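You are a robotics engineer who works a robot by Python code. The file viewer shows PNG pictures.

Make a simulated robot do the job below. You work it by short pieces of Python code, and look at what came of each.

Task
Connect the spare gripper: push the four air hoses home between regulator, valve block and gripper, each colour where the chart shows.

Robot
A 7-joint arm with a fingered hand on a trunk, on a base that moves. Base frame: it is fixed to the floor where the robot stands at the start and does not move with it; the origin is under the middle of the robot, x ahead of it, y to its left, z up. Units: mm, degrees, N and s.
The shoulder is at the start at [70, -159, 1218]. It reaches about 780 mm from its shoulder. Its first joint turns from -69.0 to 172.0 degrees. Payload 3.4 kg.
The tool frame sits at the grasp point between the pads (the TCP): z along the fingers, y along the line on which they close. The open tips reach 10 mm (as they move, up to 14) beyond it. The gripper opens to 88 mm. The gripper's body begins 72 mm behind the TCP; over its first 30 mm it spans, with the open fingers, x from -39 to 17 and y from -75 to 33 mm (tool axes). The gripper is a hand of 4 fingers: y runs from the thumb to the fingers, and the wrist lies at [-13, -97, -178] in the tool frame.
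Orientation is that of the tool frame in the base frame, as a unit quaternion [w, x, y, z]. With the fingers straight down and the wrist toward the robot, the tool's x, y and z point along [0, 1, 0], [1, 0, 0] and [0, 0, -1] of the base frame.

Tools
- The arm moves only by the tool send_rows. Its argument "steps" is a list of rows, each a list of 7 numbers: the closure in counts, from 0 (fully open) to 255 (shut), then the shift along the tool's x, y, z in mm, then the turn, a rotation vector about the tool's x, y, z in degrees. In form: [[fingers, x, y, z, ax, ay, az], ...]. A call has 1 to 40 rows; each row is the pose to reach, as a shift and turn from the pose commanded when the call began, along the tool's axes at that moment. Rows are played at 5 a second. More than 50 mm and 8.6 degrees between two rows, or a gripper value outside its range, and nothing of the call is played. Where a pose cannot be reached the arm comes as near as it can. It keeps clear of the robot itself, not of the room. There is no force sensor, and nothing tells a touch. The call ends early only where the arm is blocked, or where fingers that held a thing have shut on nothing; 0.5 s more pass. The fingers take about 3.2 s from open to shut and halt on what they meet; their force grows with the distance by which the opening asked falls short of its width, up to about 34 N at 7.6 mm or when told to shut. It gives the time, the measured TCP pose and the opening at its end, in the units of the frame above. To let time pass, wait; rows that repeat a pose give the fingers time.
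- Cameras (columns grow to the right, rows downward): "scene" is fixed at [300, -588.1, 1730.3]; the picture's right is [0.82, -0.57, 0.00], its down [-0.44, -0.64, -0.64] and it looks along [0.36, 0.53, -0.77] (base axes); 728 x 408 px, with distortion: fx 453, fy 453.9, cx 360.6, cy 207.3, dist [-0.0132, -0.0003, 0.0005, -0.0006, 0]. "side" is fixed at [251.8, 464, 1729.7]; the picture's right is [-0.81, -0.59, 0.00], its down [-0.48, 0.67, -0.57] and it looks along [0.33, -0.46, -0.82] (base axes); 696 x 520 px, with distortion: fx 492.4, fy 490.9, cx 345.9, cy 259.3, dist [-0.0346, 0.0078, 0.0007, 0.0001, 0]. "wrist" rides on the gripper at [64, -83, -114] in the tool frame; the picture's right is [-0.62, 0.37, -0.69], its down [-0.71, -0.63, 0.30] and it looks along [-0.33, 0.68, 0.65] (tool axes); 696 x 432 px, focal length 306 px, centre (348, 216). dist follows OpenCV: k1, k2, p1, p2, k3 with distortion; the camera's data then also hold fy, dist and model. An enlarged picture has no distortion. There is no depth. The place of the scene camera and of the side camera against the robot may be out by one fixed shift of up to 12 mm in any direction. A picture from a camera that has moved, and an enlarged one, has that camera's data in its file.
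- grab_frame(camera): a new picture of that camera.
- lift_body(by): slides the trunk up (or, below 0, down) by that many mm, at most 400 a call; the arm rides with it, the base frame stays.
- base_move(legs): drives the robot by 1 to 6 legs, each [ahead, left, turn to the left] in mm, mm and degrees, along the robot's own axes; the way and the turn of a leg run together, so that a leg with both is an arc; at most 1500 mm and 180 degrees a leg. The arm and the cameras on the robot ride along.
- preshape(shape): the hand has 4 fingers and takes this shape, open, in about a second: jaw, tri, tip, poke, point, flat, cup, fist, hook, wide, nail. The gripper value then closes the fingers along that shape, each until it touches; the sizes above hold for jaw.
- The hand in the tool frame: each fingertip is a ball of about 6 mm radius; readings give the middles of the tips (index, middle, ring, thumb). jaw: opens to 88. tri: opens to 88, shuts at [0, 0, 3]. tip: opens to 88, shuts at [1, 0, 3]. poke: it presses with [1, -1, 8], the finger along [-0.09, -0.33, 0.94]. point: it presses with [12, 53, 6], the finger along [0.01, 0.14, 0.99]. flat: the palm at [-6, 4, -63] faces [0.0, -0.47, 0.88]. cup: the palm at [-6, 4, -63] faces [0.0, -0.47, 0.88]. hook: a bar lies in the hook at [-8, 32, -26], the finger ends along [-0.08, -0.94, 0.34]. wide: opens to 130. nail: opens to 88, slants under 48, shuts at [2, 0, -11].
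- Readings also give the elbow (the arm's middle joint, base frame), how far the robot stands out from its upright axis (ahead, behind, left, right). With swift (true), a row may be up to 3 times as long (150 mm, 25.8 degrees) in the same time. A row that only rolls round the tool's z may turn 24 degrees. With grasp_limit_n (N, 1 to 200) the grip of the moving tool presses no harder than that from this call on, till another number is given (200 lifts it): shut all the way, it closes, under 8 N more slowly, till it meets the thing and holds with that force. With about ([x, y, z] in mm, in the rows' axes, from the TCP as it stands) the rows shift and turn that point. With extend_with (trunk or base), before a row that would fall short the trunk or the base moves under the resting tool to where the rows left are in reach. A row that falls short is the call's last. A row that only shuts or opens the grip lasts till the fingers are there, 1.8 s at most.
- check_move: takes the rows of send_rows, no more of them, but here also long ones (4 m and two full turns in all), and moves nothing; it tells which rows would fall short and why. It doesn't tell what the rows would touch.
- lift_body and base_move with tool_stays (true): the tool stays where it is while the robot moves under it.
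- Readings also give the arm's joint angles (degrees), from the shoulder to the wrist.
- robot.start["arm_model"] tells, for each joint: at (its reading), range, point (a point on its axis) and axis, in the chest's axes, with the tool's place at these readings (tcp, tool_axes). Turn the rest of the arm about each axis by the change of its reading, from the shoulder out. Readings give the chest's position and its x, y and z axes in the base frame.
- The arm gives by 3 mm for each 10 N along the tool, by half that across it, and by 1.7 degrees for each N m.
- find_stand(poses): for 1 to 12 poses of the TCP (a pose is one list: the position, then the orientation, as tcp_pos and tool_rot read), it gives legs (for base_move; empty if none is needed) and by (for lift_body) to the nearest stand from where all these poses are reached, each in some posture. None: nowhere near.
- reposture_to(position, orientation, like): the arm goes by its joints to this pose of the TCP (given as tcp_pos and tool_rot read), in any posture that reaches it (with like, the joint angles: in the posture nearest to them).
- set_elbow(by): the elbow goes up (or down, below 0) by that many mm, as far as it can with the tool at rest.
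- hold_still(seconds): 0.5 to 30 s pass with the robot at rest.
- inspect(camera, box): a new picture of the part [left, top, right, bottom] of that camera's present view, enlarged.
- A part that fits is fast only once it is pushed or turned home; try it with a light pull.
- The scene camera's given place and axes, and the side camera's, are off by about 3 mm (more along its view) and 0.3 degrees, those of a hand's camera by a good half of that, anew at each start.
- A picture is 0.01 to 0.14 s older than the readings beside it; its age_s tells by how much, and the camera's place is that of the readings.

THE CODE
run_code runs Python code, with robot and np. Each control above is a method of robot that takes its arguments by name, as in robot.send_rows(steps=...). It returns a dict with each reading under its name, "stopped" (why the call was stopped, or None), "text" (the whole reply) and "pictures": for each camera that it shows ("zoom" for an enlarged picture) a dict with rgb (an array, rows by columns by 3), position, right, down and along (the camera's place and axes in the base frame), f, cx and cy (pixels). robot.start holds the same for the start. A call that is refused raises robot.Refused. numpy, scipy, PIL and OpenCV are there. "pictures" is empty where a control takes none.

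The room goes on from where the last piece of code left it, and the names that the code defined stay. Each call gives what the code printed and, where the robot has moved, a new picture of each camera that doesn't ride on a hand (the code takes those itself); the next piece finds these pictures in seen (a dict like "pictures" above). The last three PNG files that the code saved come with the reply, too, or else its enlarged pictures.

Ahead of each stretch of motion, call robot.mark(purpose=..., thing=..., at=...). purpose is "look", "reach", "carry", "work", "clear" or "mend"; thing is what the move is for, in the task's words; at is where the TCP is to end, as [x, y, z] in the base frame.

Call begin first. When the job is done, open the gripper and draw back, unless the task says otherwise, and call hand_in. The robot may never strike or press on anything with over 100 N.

Request:
begin()

```text
The code runs in /workdir/runs/start0.
t: 0.0
tcp_pos: [377.5, -478.6, 1084.7]
tool_rot: [0.0, 0.707, 0.707, 0.0]
grip_width: 87.4
shape: jaw
fingertips: [[5.3, 49.3, 2.0], [-8.4, 50.0, 3.1], [-24.0, 49.6, -0.2], [-0.9, -49.9, 1.2]]
joint angles: [145.8, 14.1, -62.5, 104.9, -102.0, 55.2, 69.2]
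elbow: [229.1, -252.0, 1428.2]
trunk travel left (down, up): [-840.0, 0.0]
robot x, y, heading: [4.6, 0.8, 0.1]
stands out: [441.0, 225.0, 222.0, 540.0]
chest position: [1.4, -2.8, 1217.5]
chest axes: [[1.0, 0.0, -0.0003], [0.0, 1.0, 0.0016], [0.0003, -0.0016, 1.0]]
at 0 s; pictures: scene, side
```

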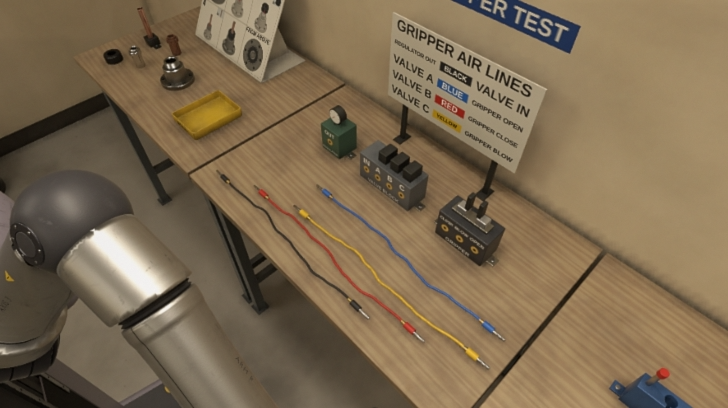

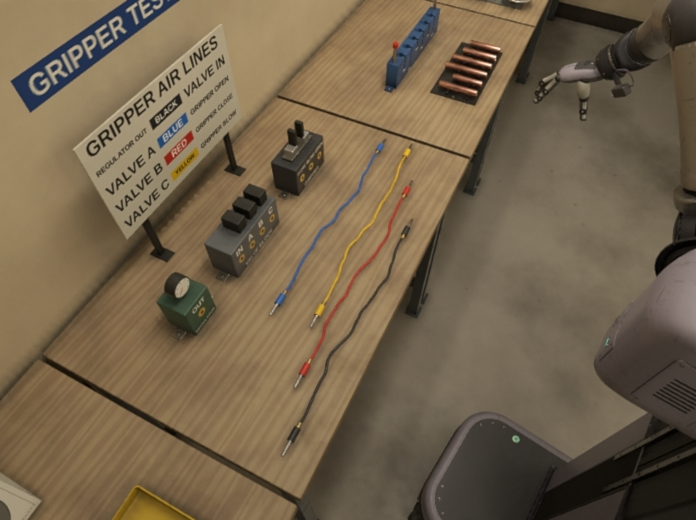

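```python
import os, json
from PIL import Image
print({k:v for k,v in robot.start.items() if k not in('pictures','text')})
for k,p in robot.start['pictures'].items():
    print(k,{a:b for a,b in p.items() if a!='rgb'})
r=robot.inspect(camera='scene',box=[310,90,520,280]); z=r['pictures']['zoom']; print({a:b for a,b in z.items() if a!='rgb'}, z['rgb'].shape); print(r['text'])
r=robot.inspect(camera='scene',box=[380,0,560,180])
r=robot.inspect(camera='side',box=[140,110,340,345])
```

```text
{'stopped': None, 't': 0.0, 'tcp_pos': [377.5, -478.6, 1084.7], 'tool_rot': [0.0, 0.707, 0.707, 0.0], 'grip_width': 87.4, 'shape': 'jaw', 'fingertips': [[5.3, 49.3, 2.0], [-8.4, 50.0, 3.1], [-24.0, 49.6, -0.2], [-0.9, -49.9, 1.2]], 'joint angles': [145.8, 14.1, -62.5, 104.9, -102.0, 55.2, 69.2], 'elbow': [229.1, -252.0, 1428.2], 'trunk travel left (down, up)': [-840.0, 0.0], 'robot x, y, heading': [4.6, 0.8, 0.1], 'stands out': [441.0, 225.0, 222.0, 540.0], 'chest position': [1.4, -2.8, 1217.5], 'chest axes': [[1.0, 0.0, -0.0003], [0.0, 1.0, 0.0016], [0.0003, -0.0016, 1.0]], 'arm_model': {'at': [145.8, 14.07, -62.47, 104.9, -101.97, 55.2, 69.21], 'range': [[-66.0, 170.0], [-23.0, 147.0], [-147.0, 147.0], [2.0, 144.0], [-164.0, 164.0], [-115.0, 115.0], [-172.0, 172.0]], 'point': [[69.6, -90.2, 0.4], [69.6, -156.9, 0.5], [115.3, -177.2, 67.9], [229.5, -249.1, 212.6], [257.0, -334.1, 172.8], [279.3, -487.1, 47.9], [312.5, -487.2, 4.0]], 'axis': [[0.0, -1.0, 0.0016], [0.8273, -0.0009, -0.5618], [0.5449, -0.2419, 0.8029], [0.7967, 0.4477, -0.4059], [0.1124, -0.7697, -0.6285], [0.7461, -0.3524, 0.5649], [0.603, -0.0021, -0.7977]], 'slides': [False, False, False, False, False, False, False], 'tcp': [376.4, -475.0, -129.8], 'tool_axes': [[-0.0009, 1.0, -0.0034], [1.0, 0.0009, 0.0015], [0.0015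, -0.0034, -1.0]]}}
scene {'position': array([ 300. , -588.1, 1730.3]), 'right': array([ 0.8249, -0.5653,  0.    ]), 'down': array([-0.4353, -0.6352, -0.638 ]), 'along': array([ 0.3607,  0.5263, -0.77  ]), 'f': 453.0, 'cx': 360.6, 'cy': 207.3, 'fy': 453.9, 'dist': array([-0.0132, -0.0003,  0.0005, -0.0006,  0.    ]), 'model': 'radial', 'age_s': 0.068}
wrist {'position': array([ 293.4, -413.8, 1199.2]), 'right': array([ 0.3689, -0.6189,  0.6934]), 'down': array([-0.6282, -0.7159, -0.3048]), 'along': array([ 0.6851, -0.3232, -0.6529]), 'f': 306.3, 'cx': 348.0, 'cy': 216.0, 'age_s': 0.048}
side {'position': array([ 251.8,  464. , 1729.7]), 'right': array([-0.8104, -0.5858,  0.    ]), 'down': array([-0.481 ,  0.6654, -0.5709]), 'along': array([ 0.3344, -0.4626, -0.821 ]), 'f': 492.4, 'cx': 345.9, 'cy': 259.3, 'fy': 490.9, 'dist': array([-0.0346,  0.0078,  0.0007,  0.0001,  0.    ]), 'model': 'radial', 'age_s': 0.079}
{'position': array([ 300. , -588.1, 1730.3]), 'right': array([ 0.8249, -0.5653,  0.    ]), 'down': array([-0.4353, -0.6352, -0.638 ]), 'along': array([ 0.3607,  0.5263, -0.77  ]), 'f': 973.8, 'cx': 246.4, 'cy': 252.4, 'age_s': 0.068} (409, 728, 3)
2.15 times; it has an f, cx and cy of its own
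at 0 s; pictures: 002_zoom.png, 003_zoom.png, 004_zoom.png
```

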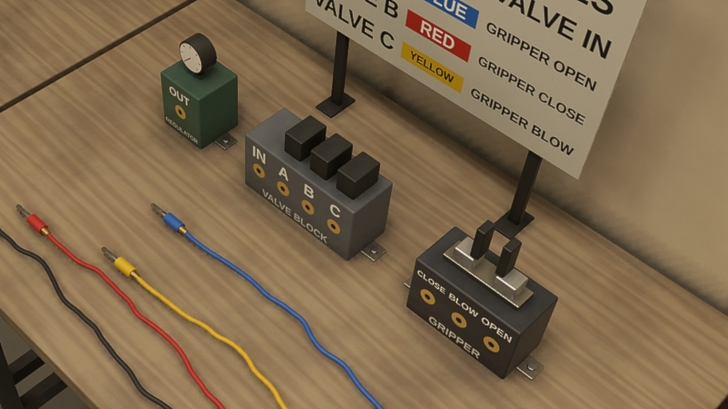

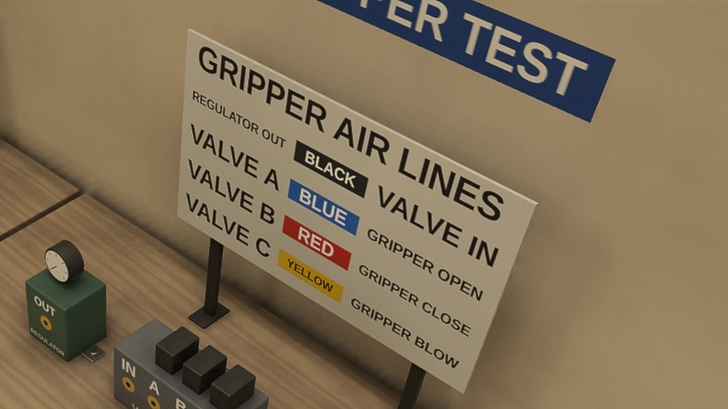

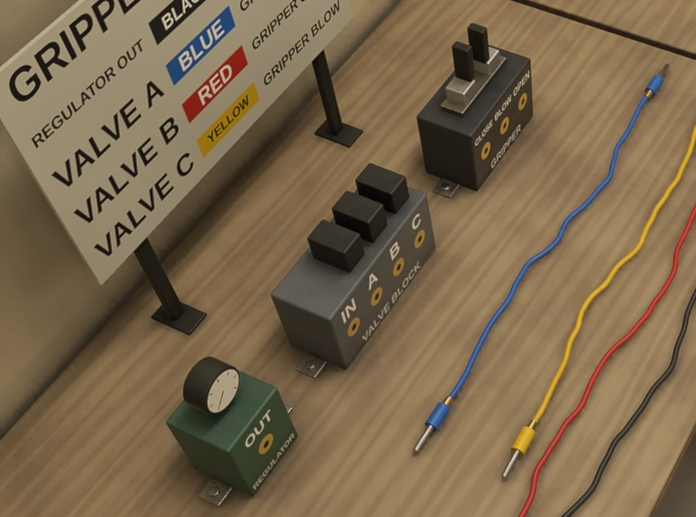

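```python
import cv2
from scipy.spatial.transform import Rotation as Rot
np.set_printoptions(precision=2,suppress=True,linewidth=160)
Z={}
def zoom(name,cam,c,w=None):
    W,H={'scene':(728,408),'side':(696,520),'wrist':(696,432)}[cam]
    if w is None: w=W/6
    h=w*H/W
    l=min(max(c[0]-w/2,0),W-w); t=min(max(c[1]-h/2,0),H-h)
    r=robot.inspect(camera=cam,box=[int(round(l)),int(round(t)),int(round(l+w)),int(round(t+h))])
    Z[name]=r['pictures']['zoom']; return Z[name]
def ray(p,uv):
    fx=p['f'];fy=p.get('fy',fx)
    if 'dist' in p and p['dist'] is not None:
        K=np.array([[fx,0,p['cx']],[0,fy,p['cy']],[0,0,1.]])
        x,y=cv2.undistortPoints(np.array([[uv]],float),K,np.array(p['dist'],float))[0,0]
    else: x=(uv[0]-p['cx'])/fx;y=(uv[1]-p['cy'])/fy
    d=np.array(p['along'])+x*np.array(p['right'])+y*np.array(p['down'])
    return np.array(p['position'],float),d/np.linalg.norm(d)
def proj(p,P):
    v=np.array(P,float)-p['position']; z=v@p['along']; x=v@p['right']/z; y=v@p['down']/z
    if 'dist' in p and p['dist'] is not None:
        k1,k2,p1,p2,k3=p['dist']; r2=x*x+y*y; s=1+k1*r2+k2*r2**2+k3*r2**3
        x,y=x*s+2*p1*x*y+p2*(r2+2*x*x), y*s+p1*(r2+2*y*y)+2*p2*x*y
    return np.array([p['cx']+p['f']*x,p['cy']+p.get('fy',p['f'])*y]).T
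def tri(*obs):
    A=np.zeros((3,3));b=np.zeros(3);R=[]
    for p,uv in obs:
        o,d=ray(p,uv);M=np.eye(3)-np.outer(d,d);A+=M;b+=M@o;R.append((o,M))
    X=np.linalg.solve(A,b)
    return X,[float(np.linalg.norm(M@(X-o))) for o,M in R]
def onz(p,uv,z):
    o,d=ray(p,uv);return o+d*(z-o[2])/d[2]
def save(p,name):
    Image.fromarray(p['rgb'] if isinstance(p,dict) else p).save(name+'.png')
def stack(names,fn,cols=2):
    ims=[Z[n]['rgb'] if isinstance(n,str) else n for n in names]
    H=max(i.shape[0] for i in ims);W=max(i.shape[1] for i in ims)
    rows=(len(ims)+cols-1)//cols
    out=np.zeros((H*rows,W*cols,3),np.uint8)
    for k,i in enumerate(ims): out[(k//cols)*H:(k//cols)*H+i.shape[0],(k%cols)*W:(k%cols)*W+i.shape[1]]=i
    save(out,fn)
zoom('sc_reg','scene',(338,135));zoom('sc_val','scene',(392,177));zoom('sc_gr','scene',(468,230))
```

```text
at 0 s; pictures: 005_zoom.png, 006_zoom.png, 007_zoom.png
```

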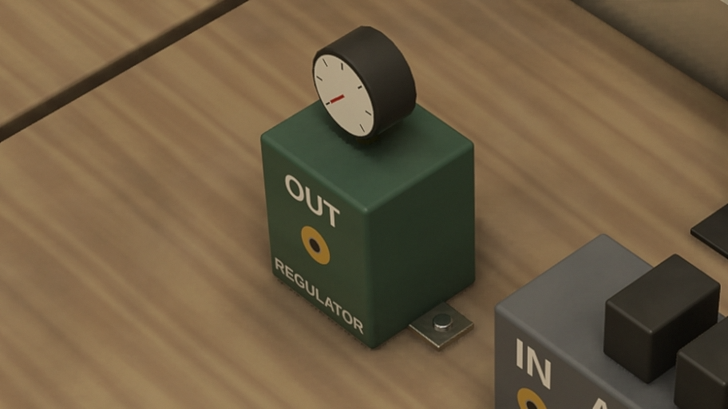

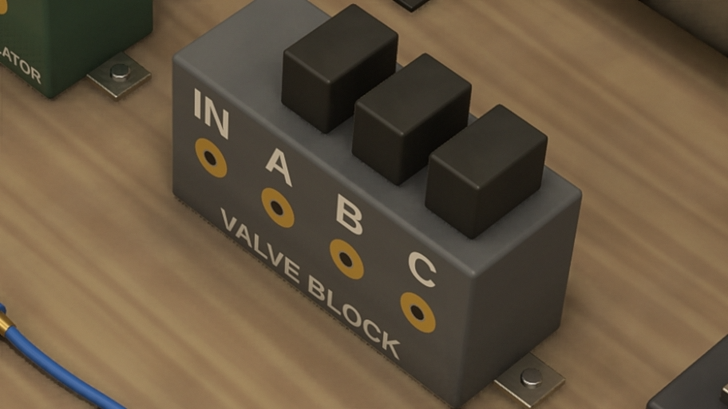

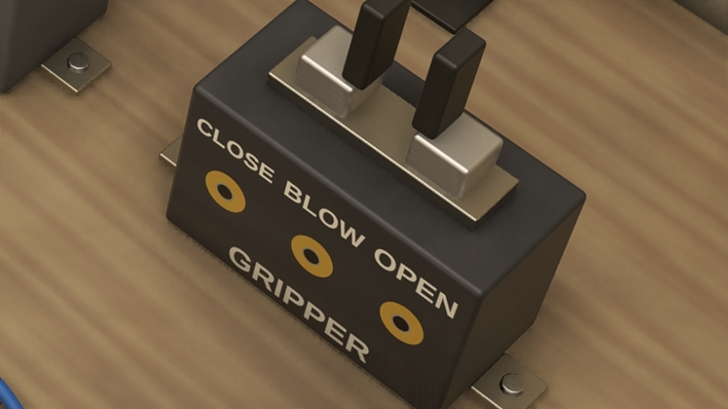

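```python
zoom('si_reg','side',(187,305));zoom('si_val','side',(243,233));zoom('si_gr','side',(299,160))
```

```text
at 0 s; pictures: 008_zoom.png, 009_zoom.png, 010_zoom.png
```

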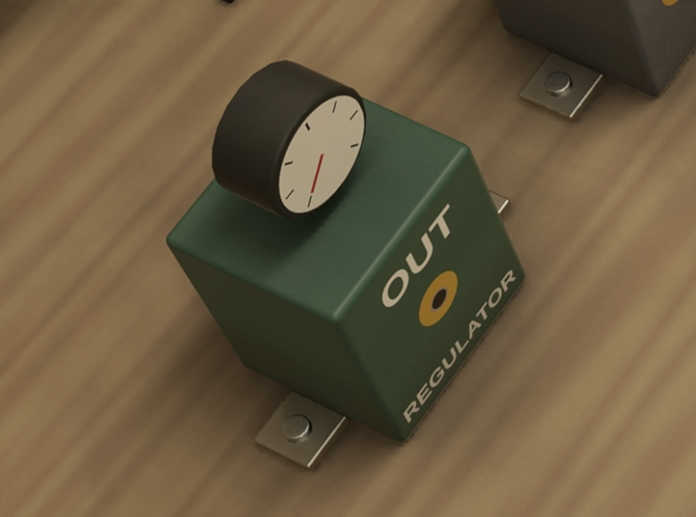

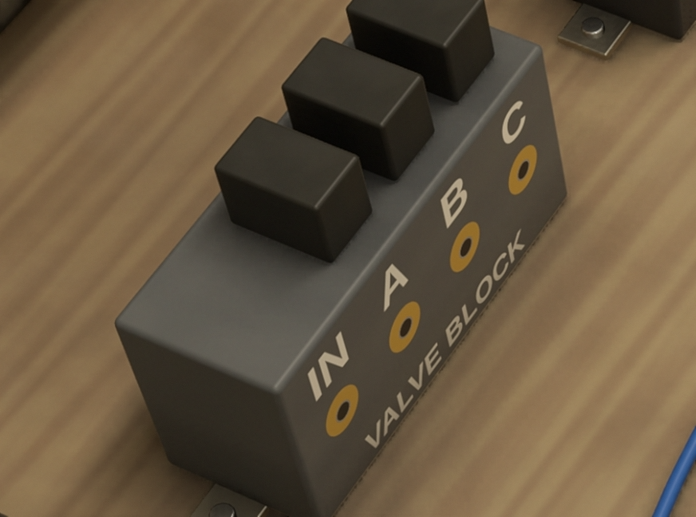

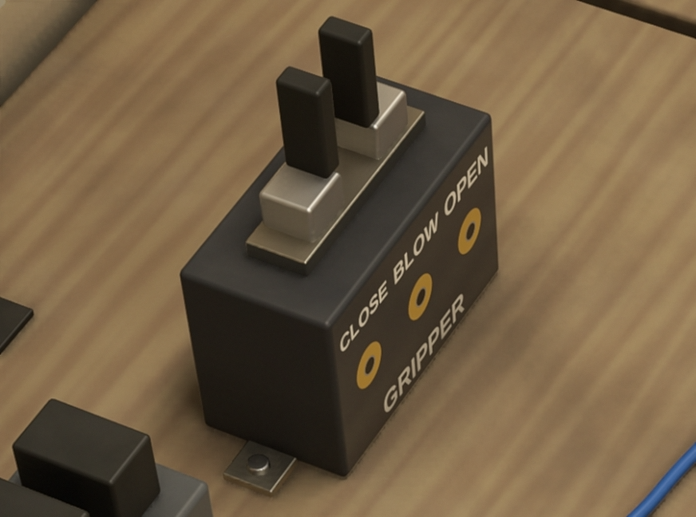

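```python
def ringc(p,uv,r=34):
    im=p['rgb'].astype(float); u,v=int(uv[0]),int(uv[1])
    u0=max(u-r,0);v0=max(v-r,0)
    s=im[v0:v+r,u0:u+r]
    yel=(s[...,0]-s[...,2])/(s[...,0]+s[...,2]+20)
    m=((yel>0.36)&(s[...,0]>90)).astype(np.uint8)
    cs,_=cv2.findContours(m,cv2.RETR_EXTERNAL,cv2.CHAIN_APPROX_NONE)
    cs=[c for c in cs if len(c)>20]
    c=min(cs,key=lambda c:np.linalg.norm(c[:,0].mean(0)+[u0-u,v0-v]))
    e=cv2.fitEllipse(c)
    return np.array(e[0])+[u0,v0],e[1]
pp={'OUT':(('sc_reg',(315,245)),('si_reg',(438,298))),
'IN':(('sc_val',(211,158)),('si_val',(342,410))),'A':(('sc_val',(278,208)),('si_val',(404,327))),
'B':(('sc_val',(346,259)),('si_val',(464,246))),'C':(('sc_val',(417,312)),('si_val',(523,169))),
'CLOSE':(('sc_gr',(225,191)),('si_gr',(369,365))),'BLOW':(('sc_gr',(311,256)),('si_gr',(420,296))),'OPEN':(('sc_gr',(401,323)),('si_gr',(470,231)))}
PORT={};PORTOBS={}
for k,v in pp.items():
    obs=[]
    for n,uv in v:
        c,ax=ringc(Z[n],uv);obs.append((Z[n],c)); print('  ',n,c,np.round(ax,1))
    X,e=tri(*obs);PORT[k]=X;PORTOBS[k]=obs;print(k,X,np.round(e,2))
for n,a,b in [('reg top front +y',('sc_reg',(261,138)),('si_reg',(336,319))),('reg top front -y',('sc_reg',(366,211)),('si_reg',(469,148))),('reg bot front -y',('sc_reg',(372,350)),('si_reg',(526,281))),('reg bot front +y',('sc_reg',(274,279)),('si_reg',(404,443))),
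 ('val top front +y',('sc_val',(174,57)),('si_val',(277,390))),('val top front -y',('sc_val',(472,274)),('si_val',(541,47))),('val bot front -y',('sc_val',(456,409)),('si_val',(568,199))),
 ('gr top front +y',('sc_gr',(194,88)),('si_gr',(330,324))),('gr top front -y',('sc_gr',(480,294)),('si_gr',(491,115))),('gr bot front +y',('sc_gr',(166,217)),('si_gr',(345,477))),
 ('screw val -y',('sc_val',(531,377)),('si_gr',(259,462)))]:
    print(n,*tri((Z[a[0]],a[1]),(Z[b[0]],b[1])))
zoom('sc_L1','scene',(245,185));zoom('sc_L2','scene',(310,200));zoom('sc_R1','scene',(390,322));zoom('sc_R2','scene',(480,343))
stack(['sc_L1','sc_L2','sc_R1','sc_R2'],'sc_ends')
zoom('si_L1','side',(297,410),130);zoom('si_L2','side',(297,305));zoom('si_R1','side',(400,210));zoom('si_R2','side',(395,160))
stack(['si_L1','si_L2','si_R1','si_R2'],'si_ends')
```

```text
sc_reg [315.06 244.85] [19.4 41.8]
   si_reg [437.76 298.15] [27.4 60.1]
OUT [766.01 248.78 864.59] [2.91 2.91]
   sc_val [210.54 157.32] [20.8 43.3]
   si_val [341.71 409.96] [23.1 53.8]
IN [790.95 104.06 863.1 ] [2.46 2.46]
   sc_val [277.38 207.33] [21.6 43.9]
   si_val [404.23 326.66] [22.2 52.7]
A [798.12  62.69 862.52] [2.35 2.35]
   sc_val [346.27 258.78] [22.5 44.7]
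   si_val [464.35 246.42] [21.5 51.3]
B [805.21  21.29 862.11] [2.22 2.22]
   sc_val [417.5  311.96] [23.2 45.5]
   si_val [522.11 169.35] [20.5 50.4]
C [812.33 -20.11 861.65] [2.11 2.11]
   sc_gr [225.05 191.16] [26.9 50.3]
   si_gr [368.5  364.76] [19.2 49.3]
CLOSE [ 836.42 -161.26  860.52] [1.7 1.7]
   sc_gr [311.52 255.76] [27.6 51.7]
   si_gr [419.71 296.4 ] [18.3 48.6]
BLOW [ 843.84 -204.73  860.12] [1.56 1.56]
   sc_gr [401.27 322.82] [28.3 53.2]
   si_gr [468.99 230.59] [17.7 47.8]
OPEN [ 851.28 -248.18  859.7 ] [1.42 1.42]
reg top front +y [761.1  283.84 907.65] [2.6336782960018703, 2.633678296002008]
reg top front -y [773.43 213.17 907.46] [3.283014671542374, 3.2830146715424418]
reg bot front -y [773.19 214.08 818.97] [3.507092357018539, 3.507092357018452]
reg bot front +y [761.72 284.27 818.21] [2.5958813140335066, 2.5958813140337753]
val top front +y [788.06 128.86 906.49] [2.5986896766181067, 2.5986896766183656]
val top front -y [817.43 -45.07 905.44] [2.149212314333346, 2.149212314333385]
val bot front -y [817.62 -44.68 816.28] [3.0140168950948367, 3.0140168950947004]
gr top front +y [ 832.56 -137.57  905.15] [1.6686532579152464, 1.668653257915241]
gr top front -y [ 856.25 -272.5   903.55] [1.7621363480655967, 1.7621363480657664]
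gr bot front +y [ 833.32 -136.33  817.2 ] [2.021963402944039, 2.021963402944246]
screw val -y [824.33 -82.99 876.16] [1.1822245532233213, 1.1822245532229196]
at 0 s; pictures: sc_ends.png, si_ends.png
```

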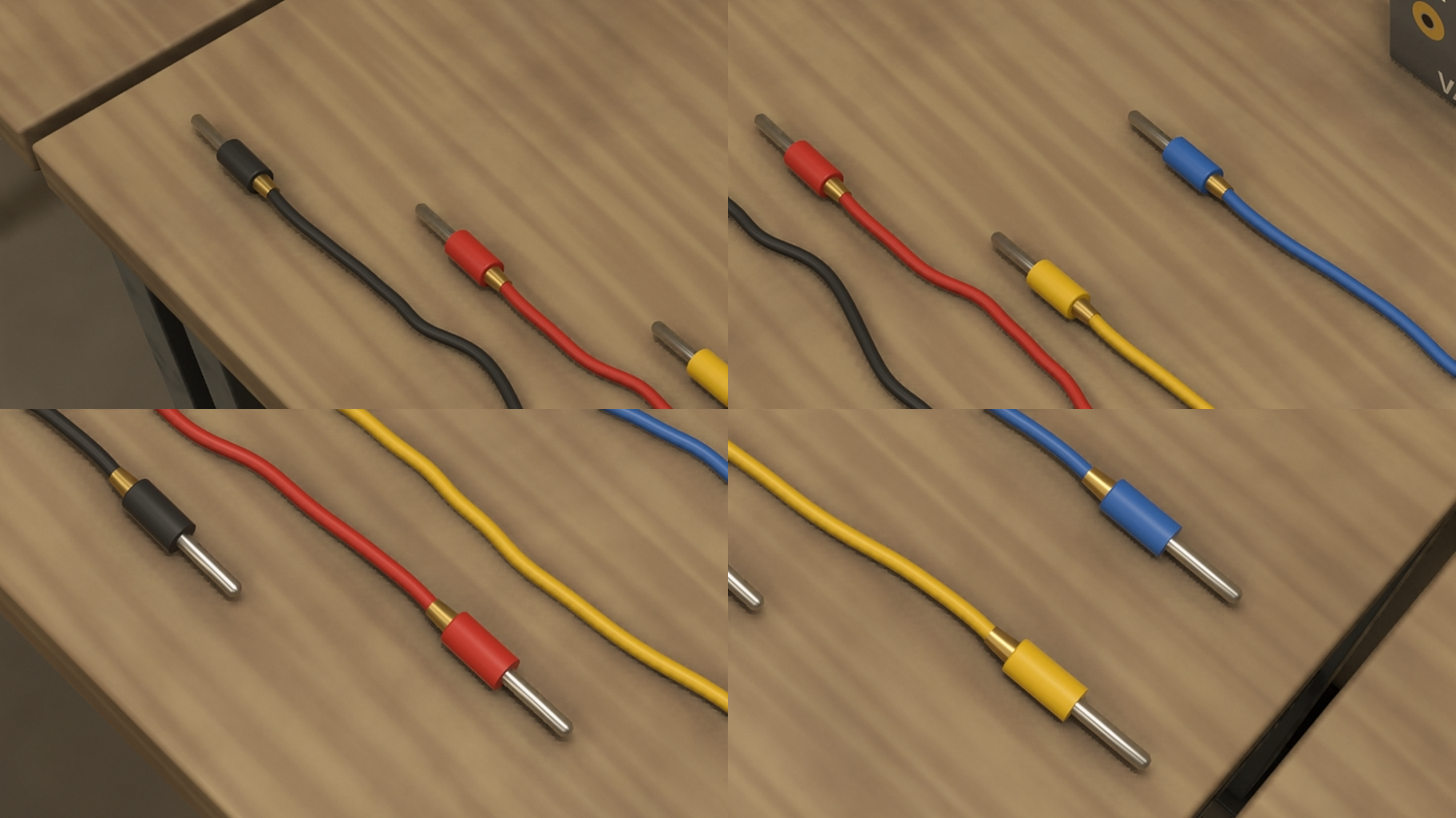

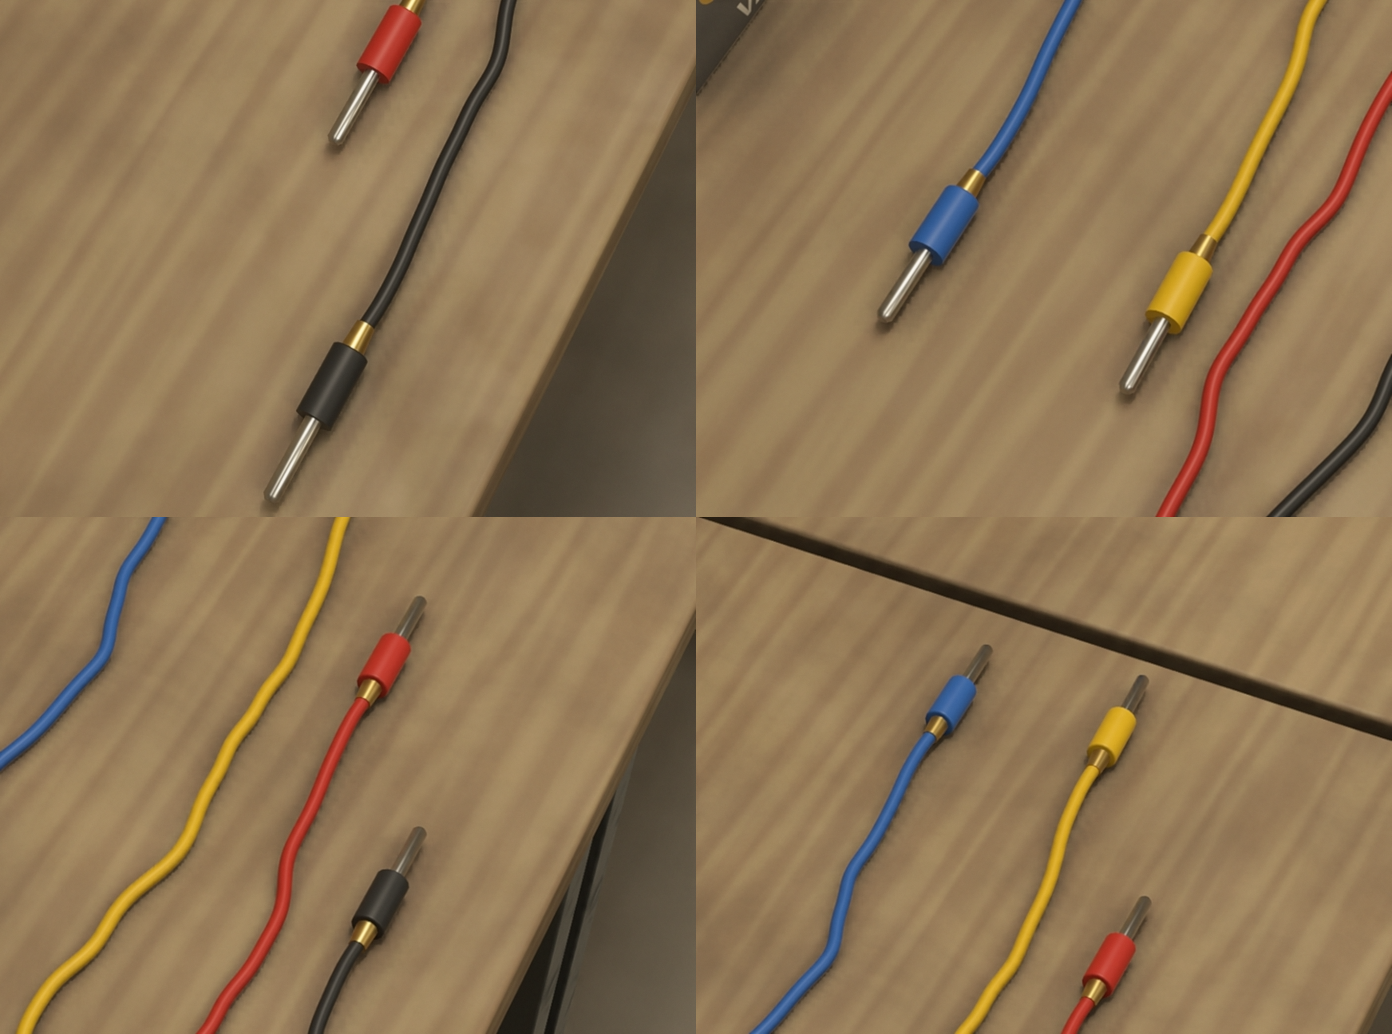

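```python
E={ # tip, body centre, ferrule centre
'kL':(('sc_L1',(197,119),(244,165),(264,186)),('si_L1',(272,498),(332,386),(360,337))),
'rL':(('sc_L1',(421,209),(473,257),(495,279)),('si_L1',(337,140),(389,43),(412,3))),
'yL':(('sc_L2',(997-728,238),(1057-728,288),(1084-728,311)),('si_L2',(1127-696,388),(1180-696,292),(1204-696,247))),
'bL':(('sc_L2',(1134-728,116),(1192-728,164),(1219-728,186)),('si_L2',(885-696,317),(944-696,224),(971-696,181))),
'kR':(('sc_R1',(235,593-409),(158,515-409),(123,482-409)),('si_R1',(420,833-517),(380,902-517),(364,934-517))),
'rR':(('sc_R1',(566,730-409),(481,650-409),(441,614-409)),('si_R1',(420,602-517),(384,664-517),(369,693-517))),
'yR':(('sc_R2',(1144-728,762-409),(1045-728,680-409),(1001-728,643-409)),('si_R2',(1143-696,680-517),(1112-696,736-517),(1098-696,761-517))),
'bR':(('sc_R2',(1235-728,597-409),(1140-728,517-409),(1099-728,484-409)),('si_R2',(987-696,650-517),(951-696,704-517),(936-696,728-517)))}
END={}
for k,(a,b) in E.items():
    P=[tri((Z[a[0]],a[i]),(Z[b[0]],b[i])) for i in (1,2,3)]
    d=P[0][0]-P[1][0]
    END[k]=[p[0] for p in P]
    print(k,[p[0] for p in P],np.round([p[1][0] for p in P],1),'len',np.linalg.norm(d).round(1),np.linalg.norm(P[2][0]-P[1][0]).round(1),'yaw',np.degrees(np.arctan2(d[1],d[0])).round(1))
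w=robot.grab_frame(camera='wrist')['pictures']['wrist'];save(w,'w0')
zoom('hand0','side',(585,85),140);save(Z['hand0'],'hand0')
```

```text
kL [array([465.73, 361.79, 828.29]), array([472.15, 321.7 , 828.73]), array([474.33, 303.36, 829.77])] [2.6 2.2 2. ] len 40.6 18.5 yaw 99.1
rL [array([527.01, 252.74, 826.7 ]), array([533.9 , 212.85, 827.48]), array([536.35, 195.53, 827.73])] [2.7 1.9 1.6] len 40.5 17.5 yaw 99.8
yL [array([582.14, 132.48, 825.18]), array([589.65,  92.72, 826.11]), array([592.76,  74.24, 827.7 ])] [2.1 1.9 1.5] len 40.5 18.8 yaw 100.7
bL [array([667.76, 160.1 , 825.37]), array([674.29, 120.  , 826.33]), array([677.07, 101.32, 827.6 ])] [2.7 2.2 1.9] len 40.6 18.9 yaw 99.3
kR [array([ 562.34, -234.48,  821.44]), array([ 556.04, -193.77,  823.71]), array([ 552.37, -175.78,  825.07])] [0.6 0.7 0.8] len 41.3 18.4 yaw -81.2
rR [array([ 628.49, -342.68,  821.25]), array([ 621.86, -302.69,  822.4 ]), array([ 617.9 , -284.16,  823.84])] [0.6 0.8 1. ] len 40.5 19.0 yaw -80.6
yR [array([ 701.23, -460.25,  820.98]), array([ 693.04, -420.41,  821.67]), array([ 689.11, -402.22,  822.78])] [0.5 0.5 0.5] len 40.7 18.6 yaw -78.4
bR [array([ 769.71, -436.1 ,  820.55]), array([ 762.73, -395.6 ,  821.8 ]), array([ 759.18, -378.12,  822.52])] [0.6 0.7 0.8] len 41.1 17.9 yaw -80.2
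at 0 s; pictures: w0.png, hand0.png
```

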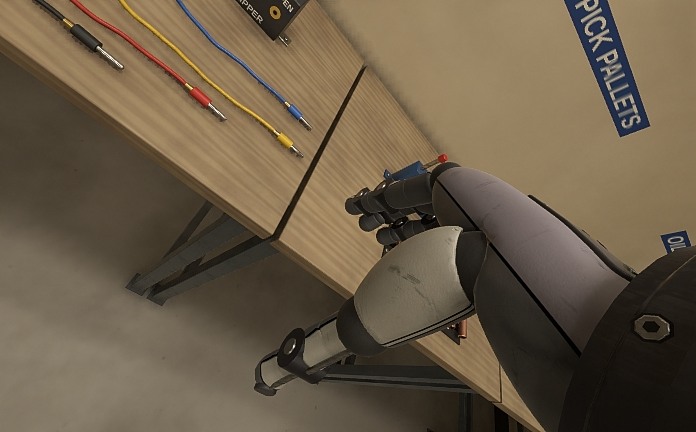

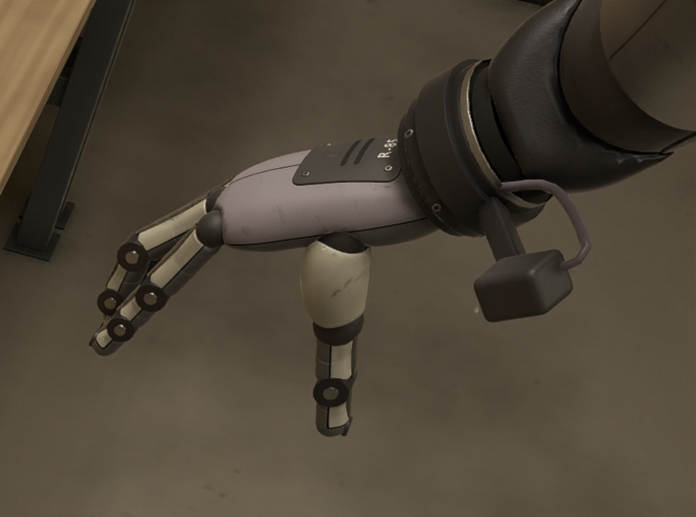

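```python
AM=robot.start['arm_model']
Q0=np.array(AM['at']);RNG=np.array(AM['range']);PT=np.array(AM['point']);AX=np.array(AM['axis']);AX/=np.linalg.norm(AX,axis=1)[:,None]
TCP0=np.array(AM['tcp']);R0=np.array(AM['tool_axes']).T
def fk(q,full=False):
    R=np.eye(3);t=np.zeros(3);pts=[];axs=[]
    for i in range(7):
        pts.append(R@PT[i]+t);axs.append(R@AX[i])
        Ri=cv2.Rodrigues(AX[i]*np.radians(q[i]-Q0[i]))[0]
        t=R@(PT[i]-Ri@PT[i])+t;R=R@Ri
    return (R@TCP0+t,R@R0,np.array(pts),np.array(axs)) if full else (R@TCP0+t,R@R0)
P=np.array(list(PORT.values()));d=np.linalg.svd(P-P.mean(0))[2][0];d*=np.sign(d[1]);print(d,np.degrees(np.arctan2(-d[0],d[1])))
YAW=np.arctan2(-d[0],d[1]);U=np.array([np.cos(YAW),np.sin(YAW),0]);V=np.array([-np.sin(YAW),np.cos(YAW),0]);UP=np.array([0,0,1.])
def b(P):P=np.array(P);return np.array([P@U,P@V,P[...,2]]).T
def W(u,v,z):return u*U+v*V+z*UP
for k in PORT:print(k,b(PORT[k]))
for k in END:print(k,b(END[k][1]))
sc=robot.start['pictures']['scene'];si=robot.start['pictures']['side']
print('table corners',b(onz(sc,(190,174),818)),b(onz(si,(300,497),818)),b(onz(si,(470,159),815)),b(onz(sc,(604,252),815)))
print('feet',b(onz(sc,(260,310),0)),b(onz(si,(414,313),0)),b(onz(si,(468,192),0)),b(onz(sc,(165,202),0)))
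for z in (200,300,400):print('base',z,[onz(si,p,z) for p in [(480,412),(430,480),(570,462)]])
print('gripper finger tops',b(tri((Z['sc_gr'],(460,43)),(Z['si_gr'],(346,29)))[0]), 'gauge top',b(tri((Z['sc_reg'],(343,93)),(Z['si_reg'],(322,154)))[0]))
print('solenoid',b(tri((Z['sc_val'],(471,186)),(Z['si_val'],(484,-3)))[0]),b(tri((Z['sc_val'],(283,53)),(Z['si_val'],(318,207)))[0]))
print('sign',b(tri((sc,(393,12)),(si,(73,160)))[0]),b(tri((sc,(546,89)),(si,(222,25)))[0]),b(tri((sc,(388,94)),(si,(127,238)))[0]))
robot.inspect(camera='side',box=[340,200,696,520]);robot.inspect(camera='scene',box=[0,150,400,408])
```

```text
[-0.17  0.99  0.01] 9.728190935733316
OUT [797.04 115.76 864.59]
IN [797.16 -31.09 863.1 ]
A [797.23 -73.07 862.52]
B [ 797.22 -115.07  862.11]
C [ 797.25 -157.09  861.65]
CLOSE [ 797.14 -300.28  860.52]
BLOW [ 797.11 -344.37  860.12]
OPEN [ 797.11 -388.46  859.7 ]
kL [519.72 237.3  828.73]
rL [562.19 119.58 827.48]
yL [596.84  -8.24 826.11]
bL [684.87   4.34 826.33]
kR [ 515.3  -284.94  823.71]
rR [ 561.77 -403.42  822.4 ]
yR [ 612.04 -531.47  821.67]
bR [ 684.91 -518.79  821.8 ]
table corners [465.45 329.94 818.  ] [458.77 322.21 818.  ] [ 454.6  -592.51  815.  ] [1052.13 -600.56  815.  ]
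feet [505.83 292.05   0.  ] [ 498.03 -549.89    0.  ] [  508.11 -1270.41    -0.  ] [ 514.98 1107.01    0.  ]
base 200 [array([ 193.94, -171.14,  200.  ]), array([219.67,  92.43, 200.  ]), array([ -94.03, -192.34,  200.  ])]
base 300 [array([ 197.72, -129.62,  300.  ]), array([221.77, 116.72, 300.  ]), array([ -71.43, -149.43,  300.  ])]
base 400 [array([201.5, -88.1, 400. ]), array([223.87, 141.01, 400.  ]), array([ -48.82, -106.53,  400.  ])]
gripper finger tops [ 831.66 -360.87  975.41] gauge top [819.19 115.8  942.06]
solenoid [ 808.81 -169.02  940.07] [810.27 -60.86 938.71]
sign [ 991.87   82.66 1177.63] [ 986.24 -345.43 1184.4 ] [984.63  73.87 951.95]
at 0 s; pictures: 021_zoom.png, 022_zoom.png
```

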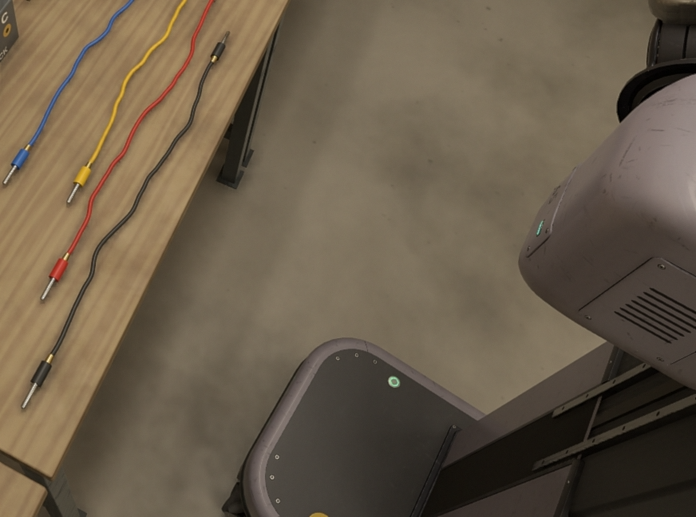

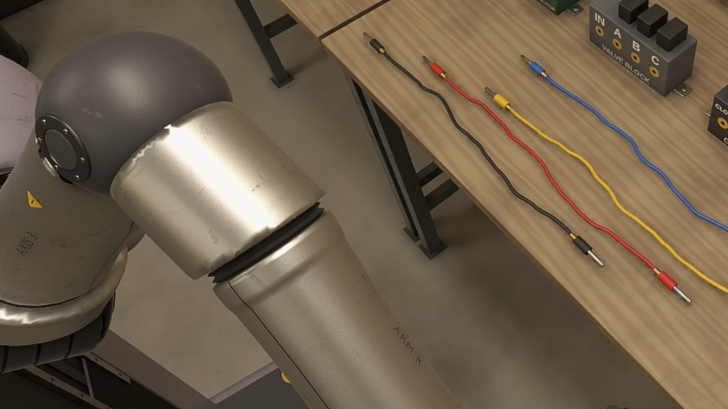

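```python
def Rtool(yaw,tilt=10,roll=0,pitch=0):
    # yaw of pin direction relative to bench u (deg); tilt: hand leans back from pin; roll about pin (positive: hand more upright)
    a=np.radians(yaw)+YAW
    ax=np.array([np.cos(a),np.sin(a),0]);z=-UP;y=np.cross(z,ax)
    B=np.array([ax,y,z]).T
    return B@Rot.from_euler('y',pitch,degrees=True).as_matrix()@Rot.from_euler('x',roll,degrees=True).as_matrix()@Rot.from_euler('y',tilt,degrees=True).as_matrix()
R=Rtool(0,10,20);print(b(R.T), 'wrist',b(R@[-13,-97,-178]),'cam',b(R@[64,-83,-114]))
MID=RNG.mean(1);HALF=(RNG[:,1]-RNG[:,0])/2
def ik(p,R,q,n=60):
    q=np.array(q,float)
    for it in range(n):
        t,Rc,pts,axs=fk(q,True)
        e=np.r_[(p-t)/300,cv2.Rodrigues(R@Rc.T)[0].ravel()]
        J=np.vstack([np.cross(axs,t-pts).T/300,axs.T])
        Ji=J.T@np.linalg.inv(J@J.T+1e-3*np.eye(6))
        s=(q-MID)/HALF
        dq=Ji@e-(np.eye(7)-np.linalg.pinv(J)@J)@(0.3*s**5*(100/HALF))*(it<n-6)
        m=np.abs(dq).max()
        if m>0.25:dq*=0.25/m
        q=np.clip(q+np.degrees(dq),RNG[:,0],RNG[:,1])
    t,Rc,pts,axs=fk(q,True)
    return q,np.linalg.norm(p-t),np.degrees(np.linalg.norm(cv2.Rodrigues(R@Rc.T)[0])),pts[3]
seq=[('bL','A'),('bR','OPEN'),('yL','C'),('yR','BLOW'),('rL','B'),('rR','CLOSE'),('kR','IN'),('kL','OUT')]
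def test(u0,v0,hd,dz,tilt=10,roll=15,pr=True):
    Rc=Rot.from_euler('z',np.radians(hd)+YAW).as_matrix();c=W(u0,v0,1217.5+dz);q=Q0.copy()
    for e,pn in seq:
        for nm,p,R in ((e,END[e][1],Rtool(90 if e[1]=='L' else -90,tilt)),(pn,PORT[pn]-15*U,Rtool(0,tilt,roll))):
            q,ep,er,el=ik(Rc.T@(p-c),Rc.T@R,q)
            if pr:print(nm.ljust(6),np.round(q),round(ep,1),round(er,1),'marg',np.minimum(q-RNG[:,0],RNG[:,1]-q).min().round(),'elb',np.round(el))
for s in [(290,-50,0,0),(290,-80,20,-50)]:
    print(s);test(*s)
def quat(R):
    x,y,z,w=Rot.from_matrix(R).as_quat();return [float(w),float(x),float(y),float(z)]
poses=[]
for e,pn in seq[:6]:
    poses.append(list(map(float,END[e][1]))+quat(Rtool(90 if e[1]=='L' else -90)));poses.append(list(map(float,PORT[pn]-15*U))+quat(Rtool(0,10,15)))
print(robot.find_stand(poses=poses)['text'])
print(robot.find_stand(poses=poses[:4])['text'])
```

```text
[[ 0.98 -0.06  0.16]
 [-0.   -0.94 -0.34]
 [ 0.17  0.34 -0.93]] wrist [-43.71  31.97 195.78] cam [ 43.23  35.8  144.33]
(290, -50, 0, 0)
bL     [ 89.  14.  45. 114.  23.  63. -43.] 0.0 0.0 marg 30.0 elb [ 346. -203.  -23.]
A      [95. 12. 52. 88. 82. 73. -7.] 0.0 0.0 marg 35.0 elb [ 349. -192.    7.]
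bR     [ 81.  48.  46.  47. 111.  86.  -3.] 0.0 0.0 marg 29.0 elb [ 266. -352.  -51.]
OPEN   [105.  56.  37.  93.  70.  57. -38.] 0.0 0.0 marg 51.0 elb [ 241. -378.   22.]
yL     [ 83.  15.  44. 128.  16.  80. -37.] 0.0 0.0 marg 16.0 elb [ 340. -208.  -55.]
C      [ 98.  25.  48.  96.  77.  69. -10.] 0.0 0.0 marg 46.0 elb [ 332. -256.   19.]
yR     [ 94.  61.  32.  70. 107.  78.   4.] 0.0 0.0 marg 37.0 elb [ 219. -395.  -12.]
BLOW   [107.  48.  33.  97.  72.  56. -30.] 0.0 0.0 marg 47.0 elb [ 266. -355.   37.]
rL     [ 61.  -1.  64. 111.  17.  93. -52.] 0.0 0.0 marg 22.0 elb [ 307. -126. -146.]
B      [94. 20. 53. 93. 78. 74. -9.] 0.0 0.0 marg 41.0 elb [ 341. -232.    4.]
rR     [104.  62.  26. 102. 101.  74.  32.] 0.0 0.0 marg 41.0 elb [ 212. -399.   10.]
CLOSE  [107.  41.  33.  99.  74.  57. -23.] 0.0 0.0 marg 45.0 elb [ 287. -330.   44.]
kR     [100.  51.  29. 120. 101.  65.  57.] 0.0 0.0 marg 24.0 elb [ 259. -365.    8.]
IN     [92.  5. 55. 82. 84. 76. -6.] 0.0 0.0 marg 28.0 elb [ 351. -159.   -4.]
kL     [ 20. -17.  88.  85. -17.  94. -85.] 0.0 0.0 marg 6.0 elb [ 156.  -47. -244.]
OUT    [ 73. -21.  77.  42.  68.  91. -18.] 0.0 0.0 marg 2.0 elb [308. -29. -77.]
(290, -80, 20, -50)
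bL     [110.  18.  30. 129.  31.  64. -21.] 0.0 0.0 marg 15.0 elb [ 332. -232.   70.]
A      [113.  30.  38. 105.  91.  69.   2.] 0.0 0.0 marg 39.0 elb [ 310. -280.   80.]
bR     [131.  76.  -3.  73. 112.  82.   4.] 0.0 0.0 marg 33.0 elb [ 139. -428.   24.]
OPEN   [136.  30. -30. 110.  99.  15. -28.] 0.0 0.0 marg 34.0 elb [ 251. -309.  152.]
yL     [103.  12.  33. 141.  30.  81.  -9.] 0.0 0.0 marg 3.0 elb [ 345. -199.   40.]
C      [119.  44.  30. 113.  82.  68.  -2.] 0.0 0.0 marg 31.0 elb [ 265. -342.   81.]
yR     [141.  61. -38.  89. 131.  59.  -3.] 0.0 0.0 marg 29.0 elb [ 164. -409.   81.]
BLOW   [135.  26. -25. 114.  96.  18. -19.] 0.0 0.0 marg 30.0 elb [ 262. -289.  157.]
rL     [ 91.  -2.  55. 121.  45.  89. -21.] 0.0 0.0 marg 21.0 elb [ 349. -125.  -11.]
B      [114.  40.  38. 110.  85.  71.   0.] 0.0 0.0 marg 34.0 elb [ 286. -321.   71.]
rR     [ 66. 105.  73. 119.  90.  88.  36.] 0.0 0.0 marg 25.0 elb [  26. -434.   11.]
CLOSE  [ 88.  86.  69. 116.  60.  83. -29.] 0.0 0.0 marg 28.0 elb [ 116. -434.  -10.]
kR     [ 75.  94.  62. 136.  88.  84.  64.] 0.0 0.0 marg 8.0 elb [  72. -438.  -14.]
IN     [108.  25.  45. 100.  93.  73.   3.] 0.0 0.0 marg 42.0 elb [ 325. -257.   64.]
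kL     [ 71. -16.  70.  94.  39.  99. -40.] 0.0 0.0 marg 7.0 elb [315. -55. -92.]
OUT    [95.  2. 59. 68. 96. 85. -2.] 0.0 0.0 marg 25.0 elb [ 350. -142.   10.]
legs: [[375.0, 0.0, 0.0]]
by: 0.0
legs: [[450.0, 0.0, 0.0]]
by: 0.0
at 0 s; pictures: scene, side
```

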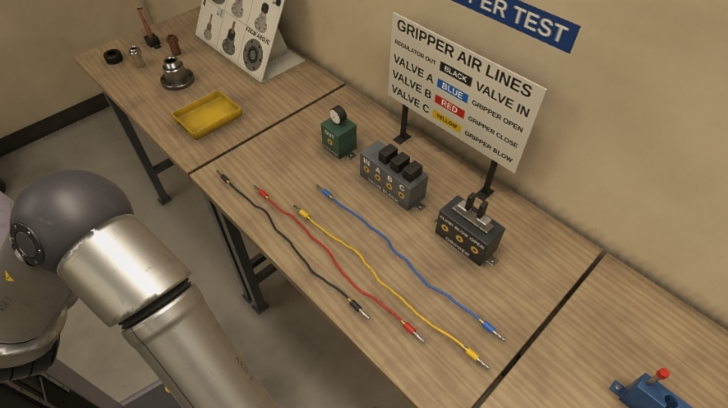

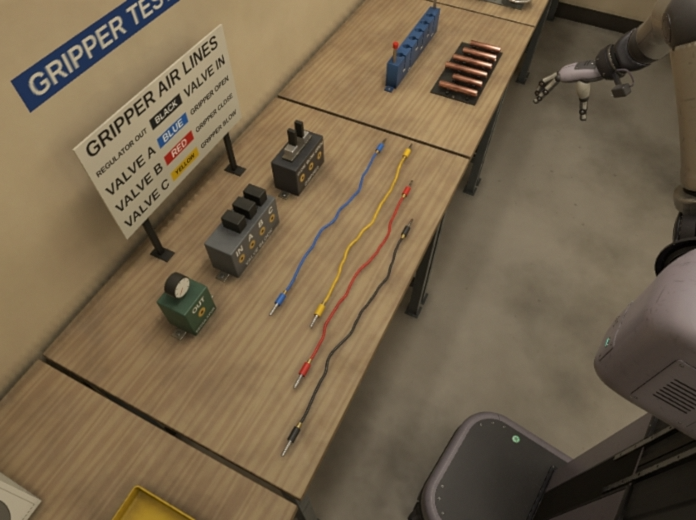

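```python
S={}
def upd(r):
    if 'tcp_pos' in r:
        S['p']=np.array(r['tcp_pos'],float);w,x,y,z=r['tool_rot'];S['R']=Rot.from_quat([x,y,z,w]).as_matrix();S['r']=r
    return r
def show(r):
    print('stopped',r['stopped'],'t',r['t'],'tcp(b)',b(r['tcp_pos']),'grip',r['grip_width'],'q',r['joint angles'],'tips',r['fingertips'],'trunk',r['trunk travel left (down, up)'])
robot.mark(purpose='reach',thing='blue hose',at=[float(x) for x in END['bL'][1]])
r=upd(robot.base_move(legs=[[287,-16,9.7]]));print(r['text'])
r=upd(robot.preshape(shape='tri'));print(r['text'])
r=robot.grab_frame(camera='wrist');print(r['text'],list(r.keys()));w=r['pictures']['wrist'];save(w,'w1');print({a:b_ for a,b_ in w.items() if a!='rgb'})
```

```text
t: 2.4
tcp_pos: [739.5, -398.4, 1084.0]
tool_rot: [0.0, 0.644, 0.765, 0.001]
grip_width: 87.6
shape: jaw
fingertips: [[5.3, 49.3, 2.0], [-8.4, 50.0, 3.1], [-24.0, 49.6, -0.2], [-0.9, -49.9, 1.2]]
joint angles: [145.8, 14.1, -62.5, 104.8, -102.0, 55.3, 69.3]
elbow: [552.8, -199.7, 1429.1]
trunk travel left (down, up): [-840.0, 0.0]
robot x, y, heading: [284.9, 9.3, 9.9]
stands out: [442.0, 245.0, 240.0, 541.0]
chest position: [287.1, 6.4, 1217.0]
chest axes: [[0.9851, 0.1718, -0.0011], [-0.1718, 0.9851, 0.0017], [0.0013, -0.0015, 1.0]]
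t: 3.3
tcp_pos: [739.1, -398.9, 1085.9]
tool_rot: [0.0, 0.644, 0.765, 0.0]
grip_width: 86.4
shape: tri
fingertips: [[7.2, 48.7, 2.3], [-6.3, 49.6, 2.4], [-21.1, -5.2, -41.4], [-0.9, -49.9, 1.2]]
joint angles: [145.8, 14.1, -62.5, 104.9, -102.0, 55.3, 69.3]
elbow: [552.8, -199.7, 1429.1]
trunk travel left (down, up): [-840.0, 0.0]
robot x, y, heading: [285.0, 9.3, 9.9]
stands out: [441.0, 244.0, 240.0, 540.0]
chest position: [285.8, 7.1, 1217.9]
chest axes: [[0.9852, 0.1717, -0.0003], [-0.1717, 0.9852, 0.0016], [0.0006, -0.0015, 1.0]]
taken ['stopped', 'text', 'taken', 'pictures']
{'position': array([ 645.8, -350.5, 1199.6]), 'right': array([ 0.47, -0.55,  0.69]), 'down': array([-0.5 , -0.81, -0.31]), 'along': array([ 0.73, -0.2 , -0.65]), 'f': 306.3, 'cx': 348.0, 'cy': 216.0, 'age_s': 0.036}
at 3 s; pictures: scene, side, w1.png
```

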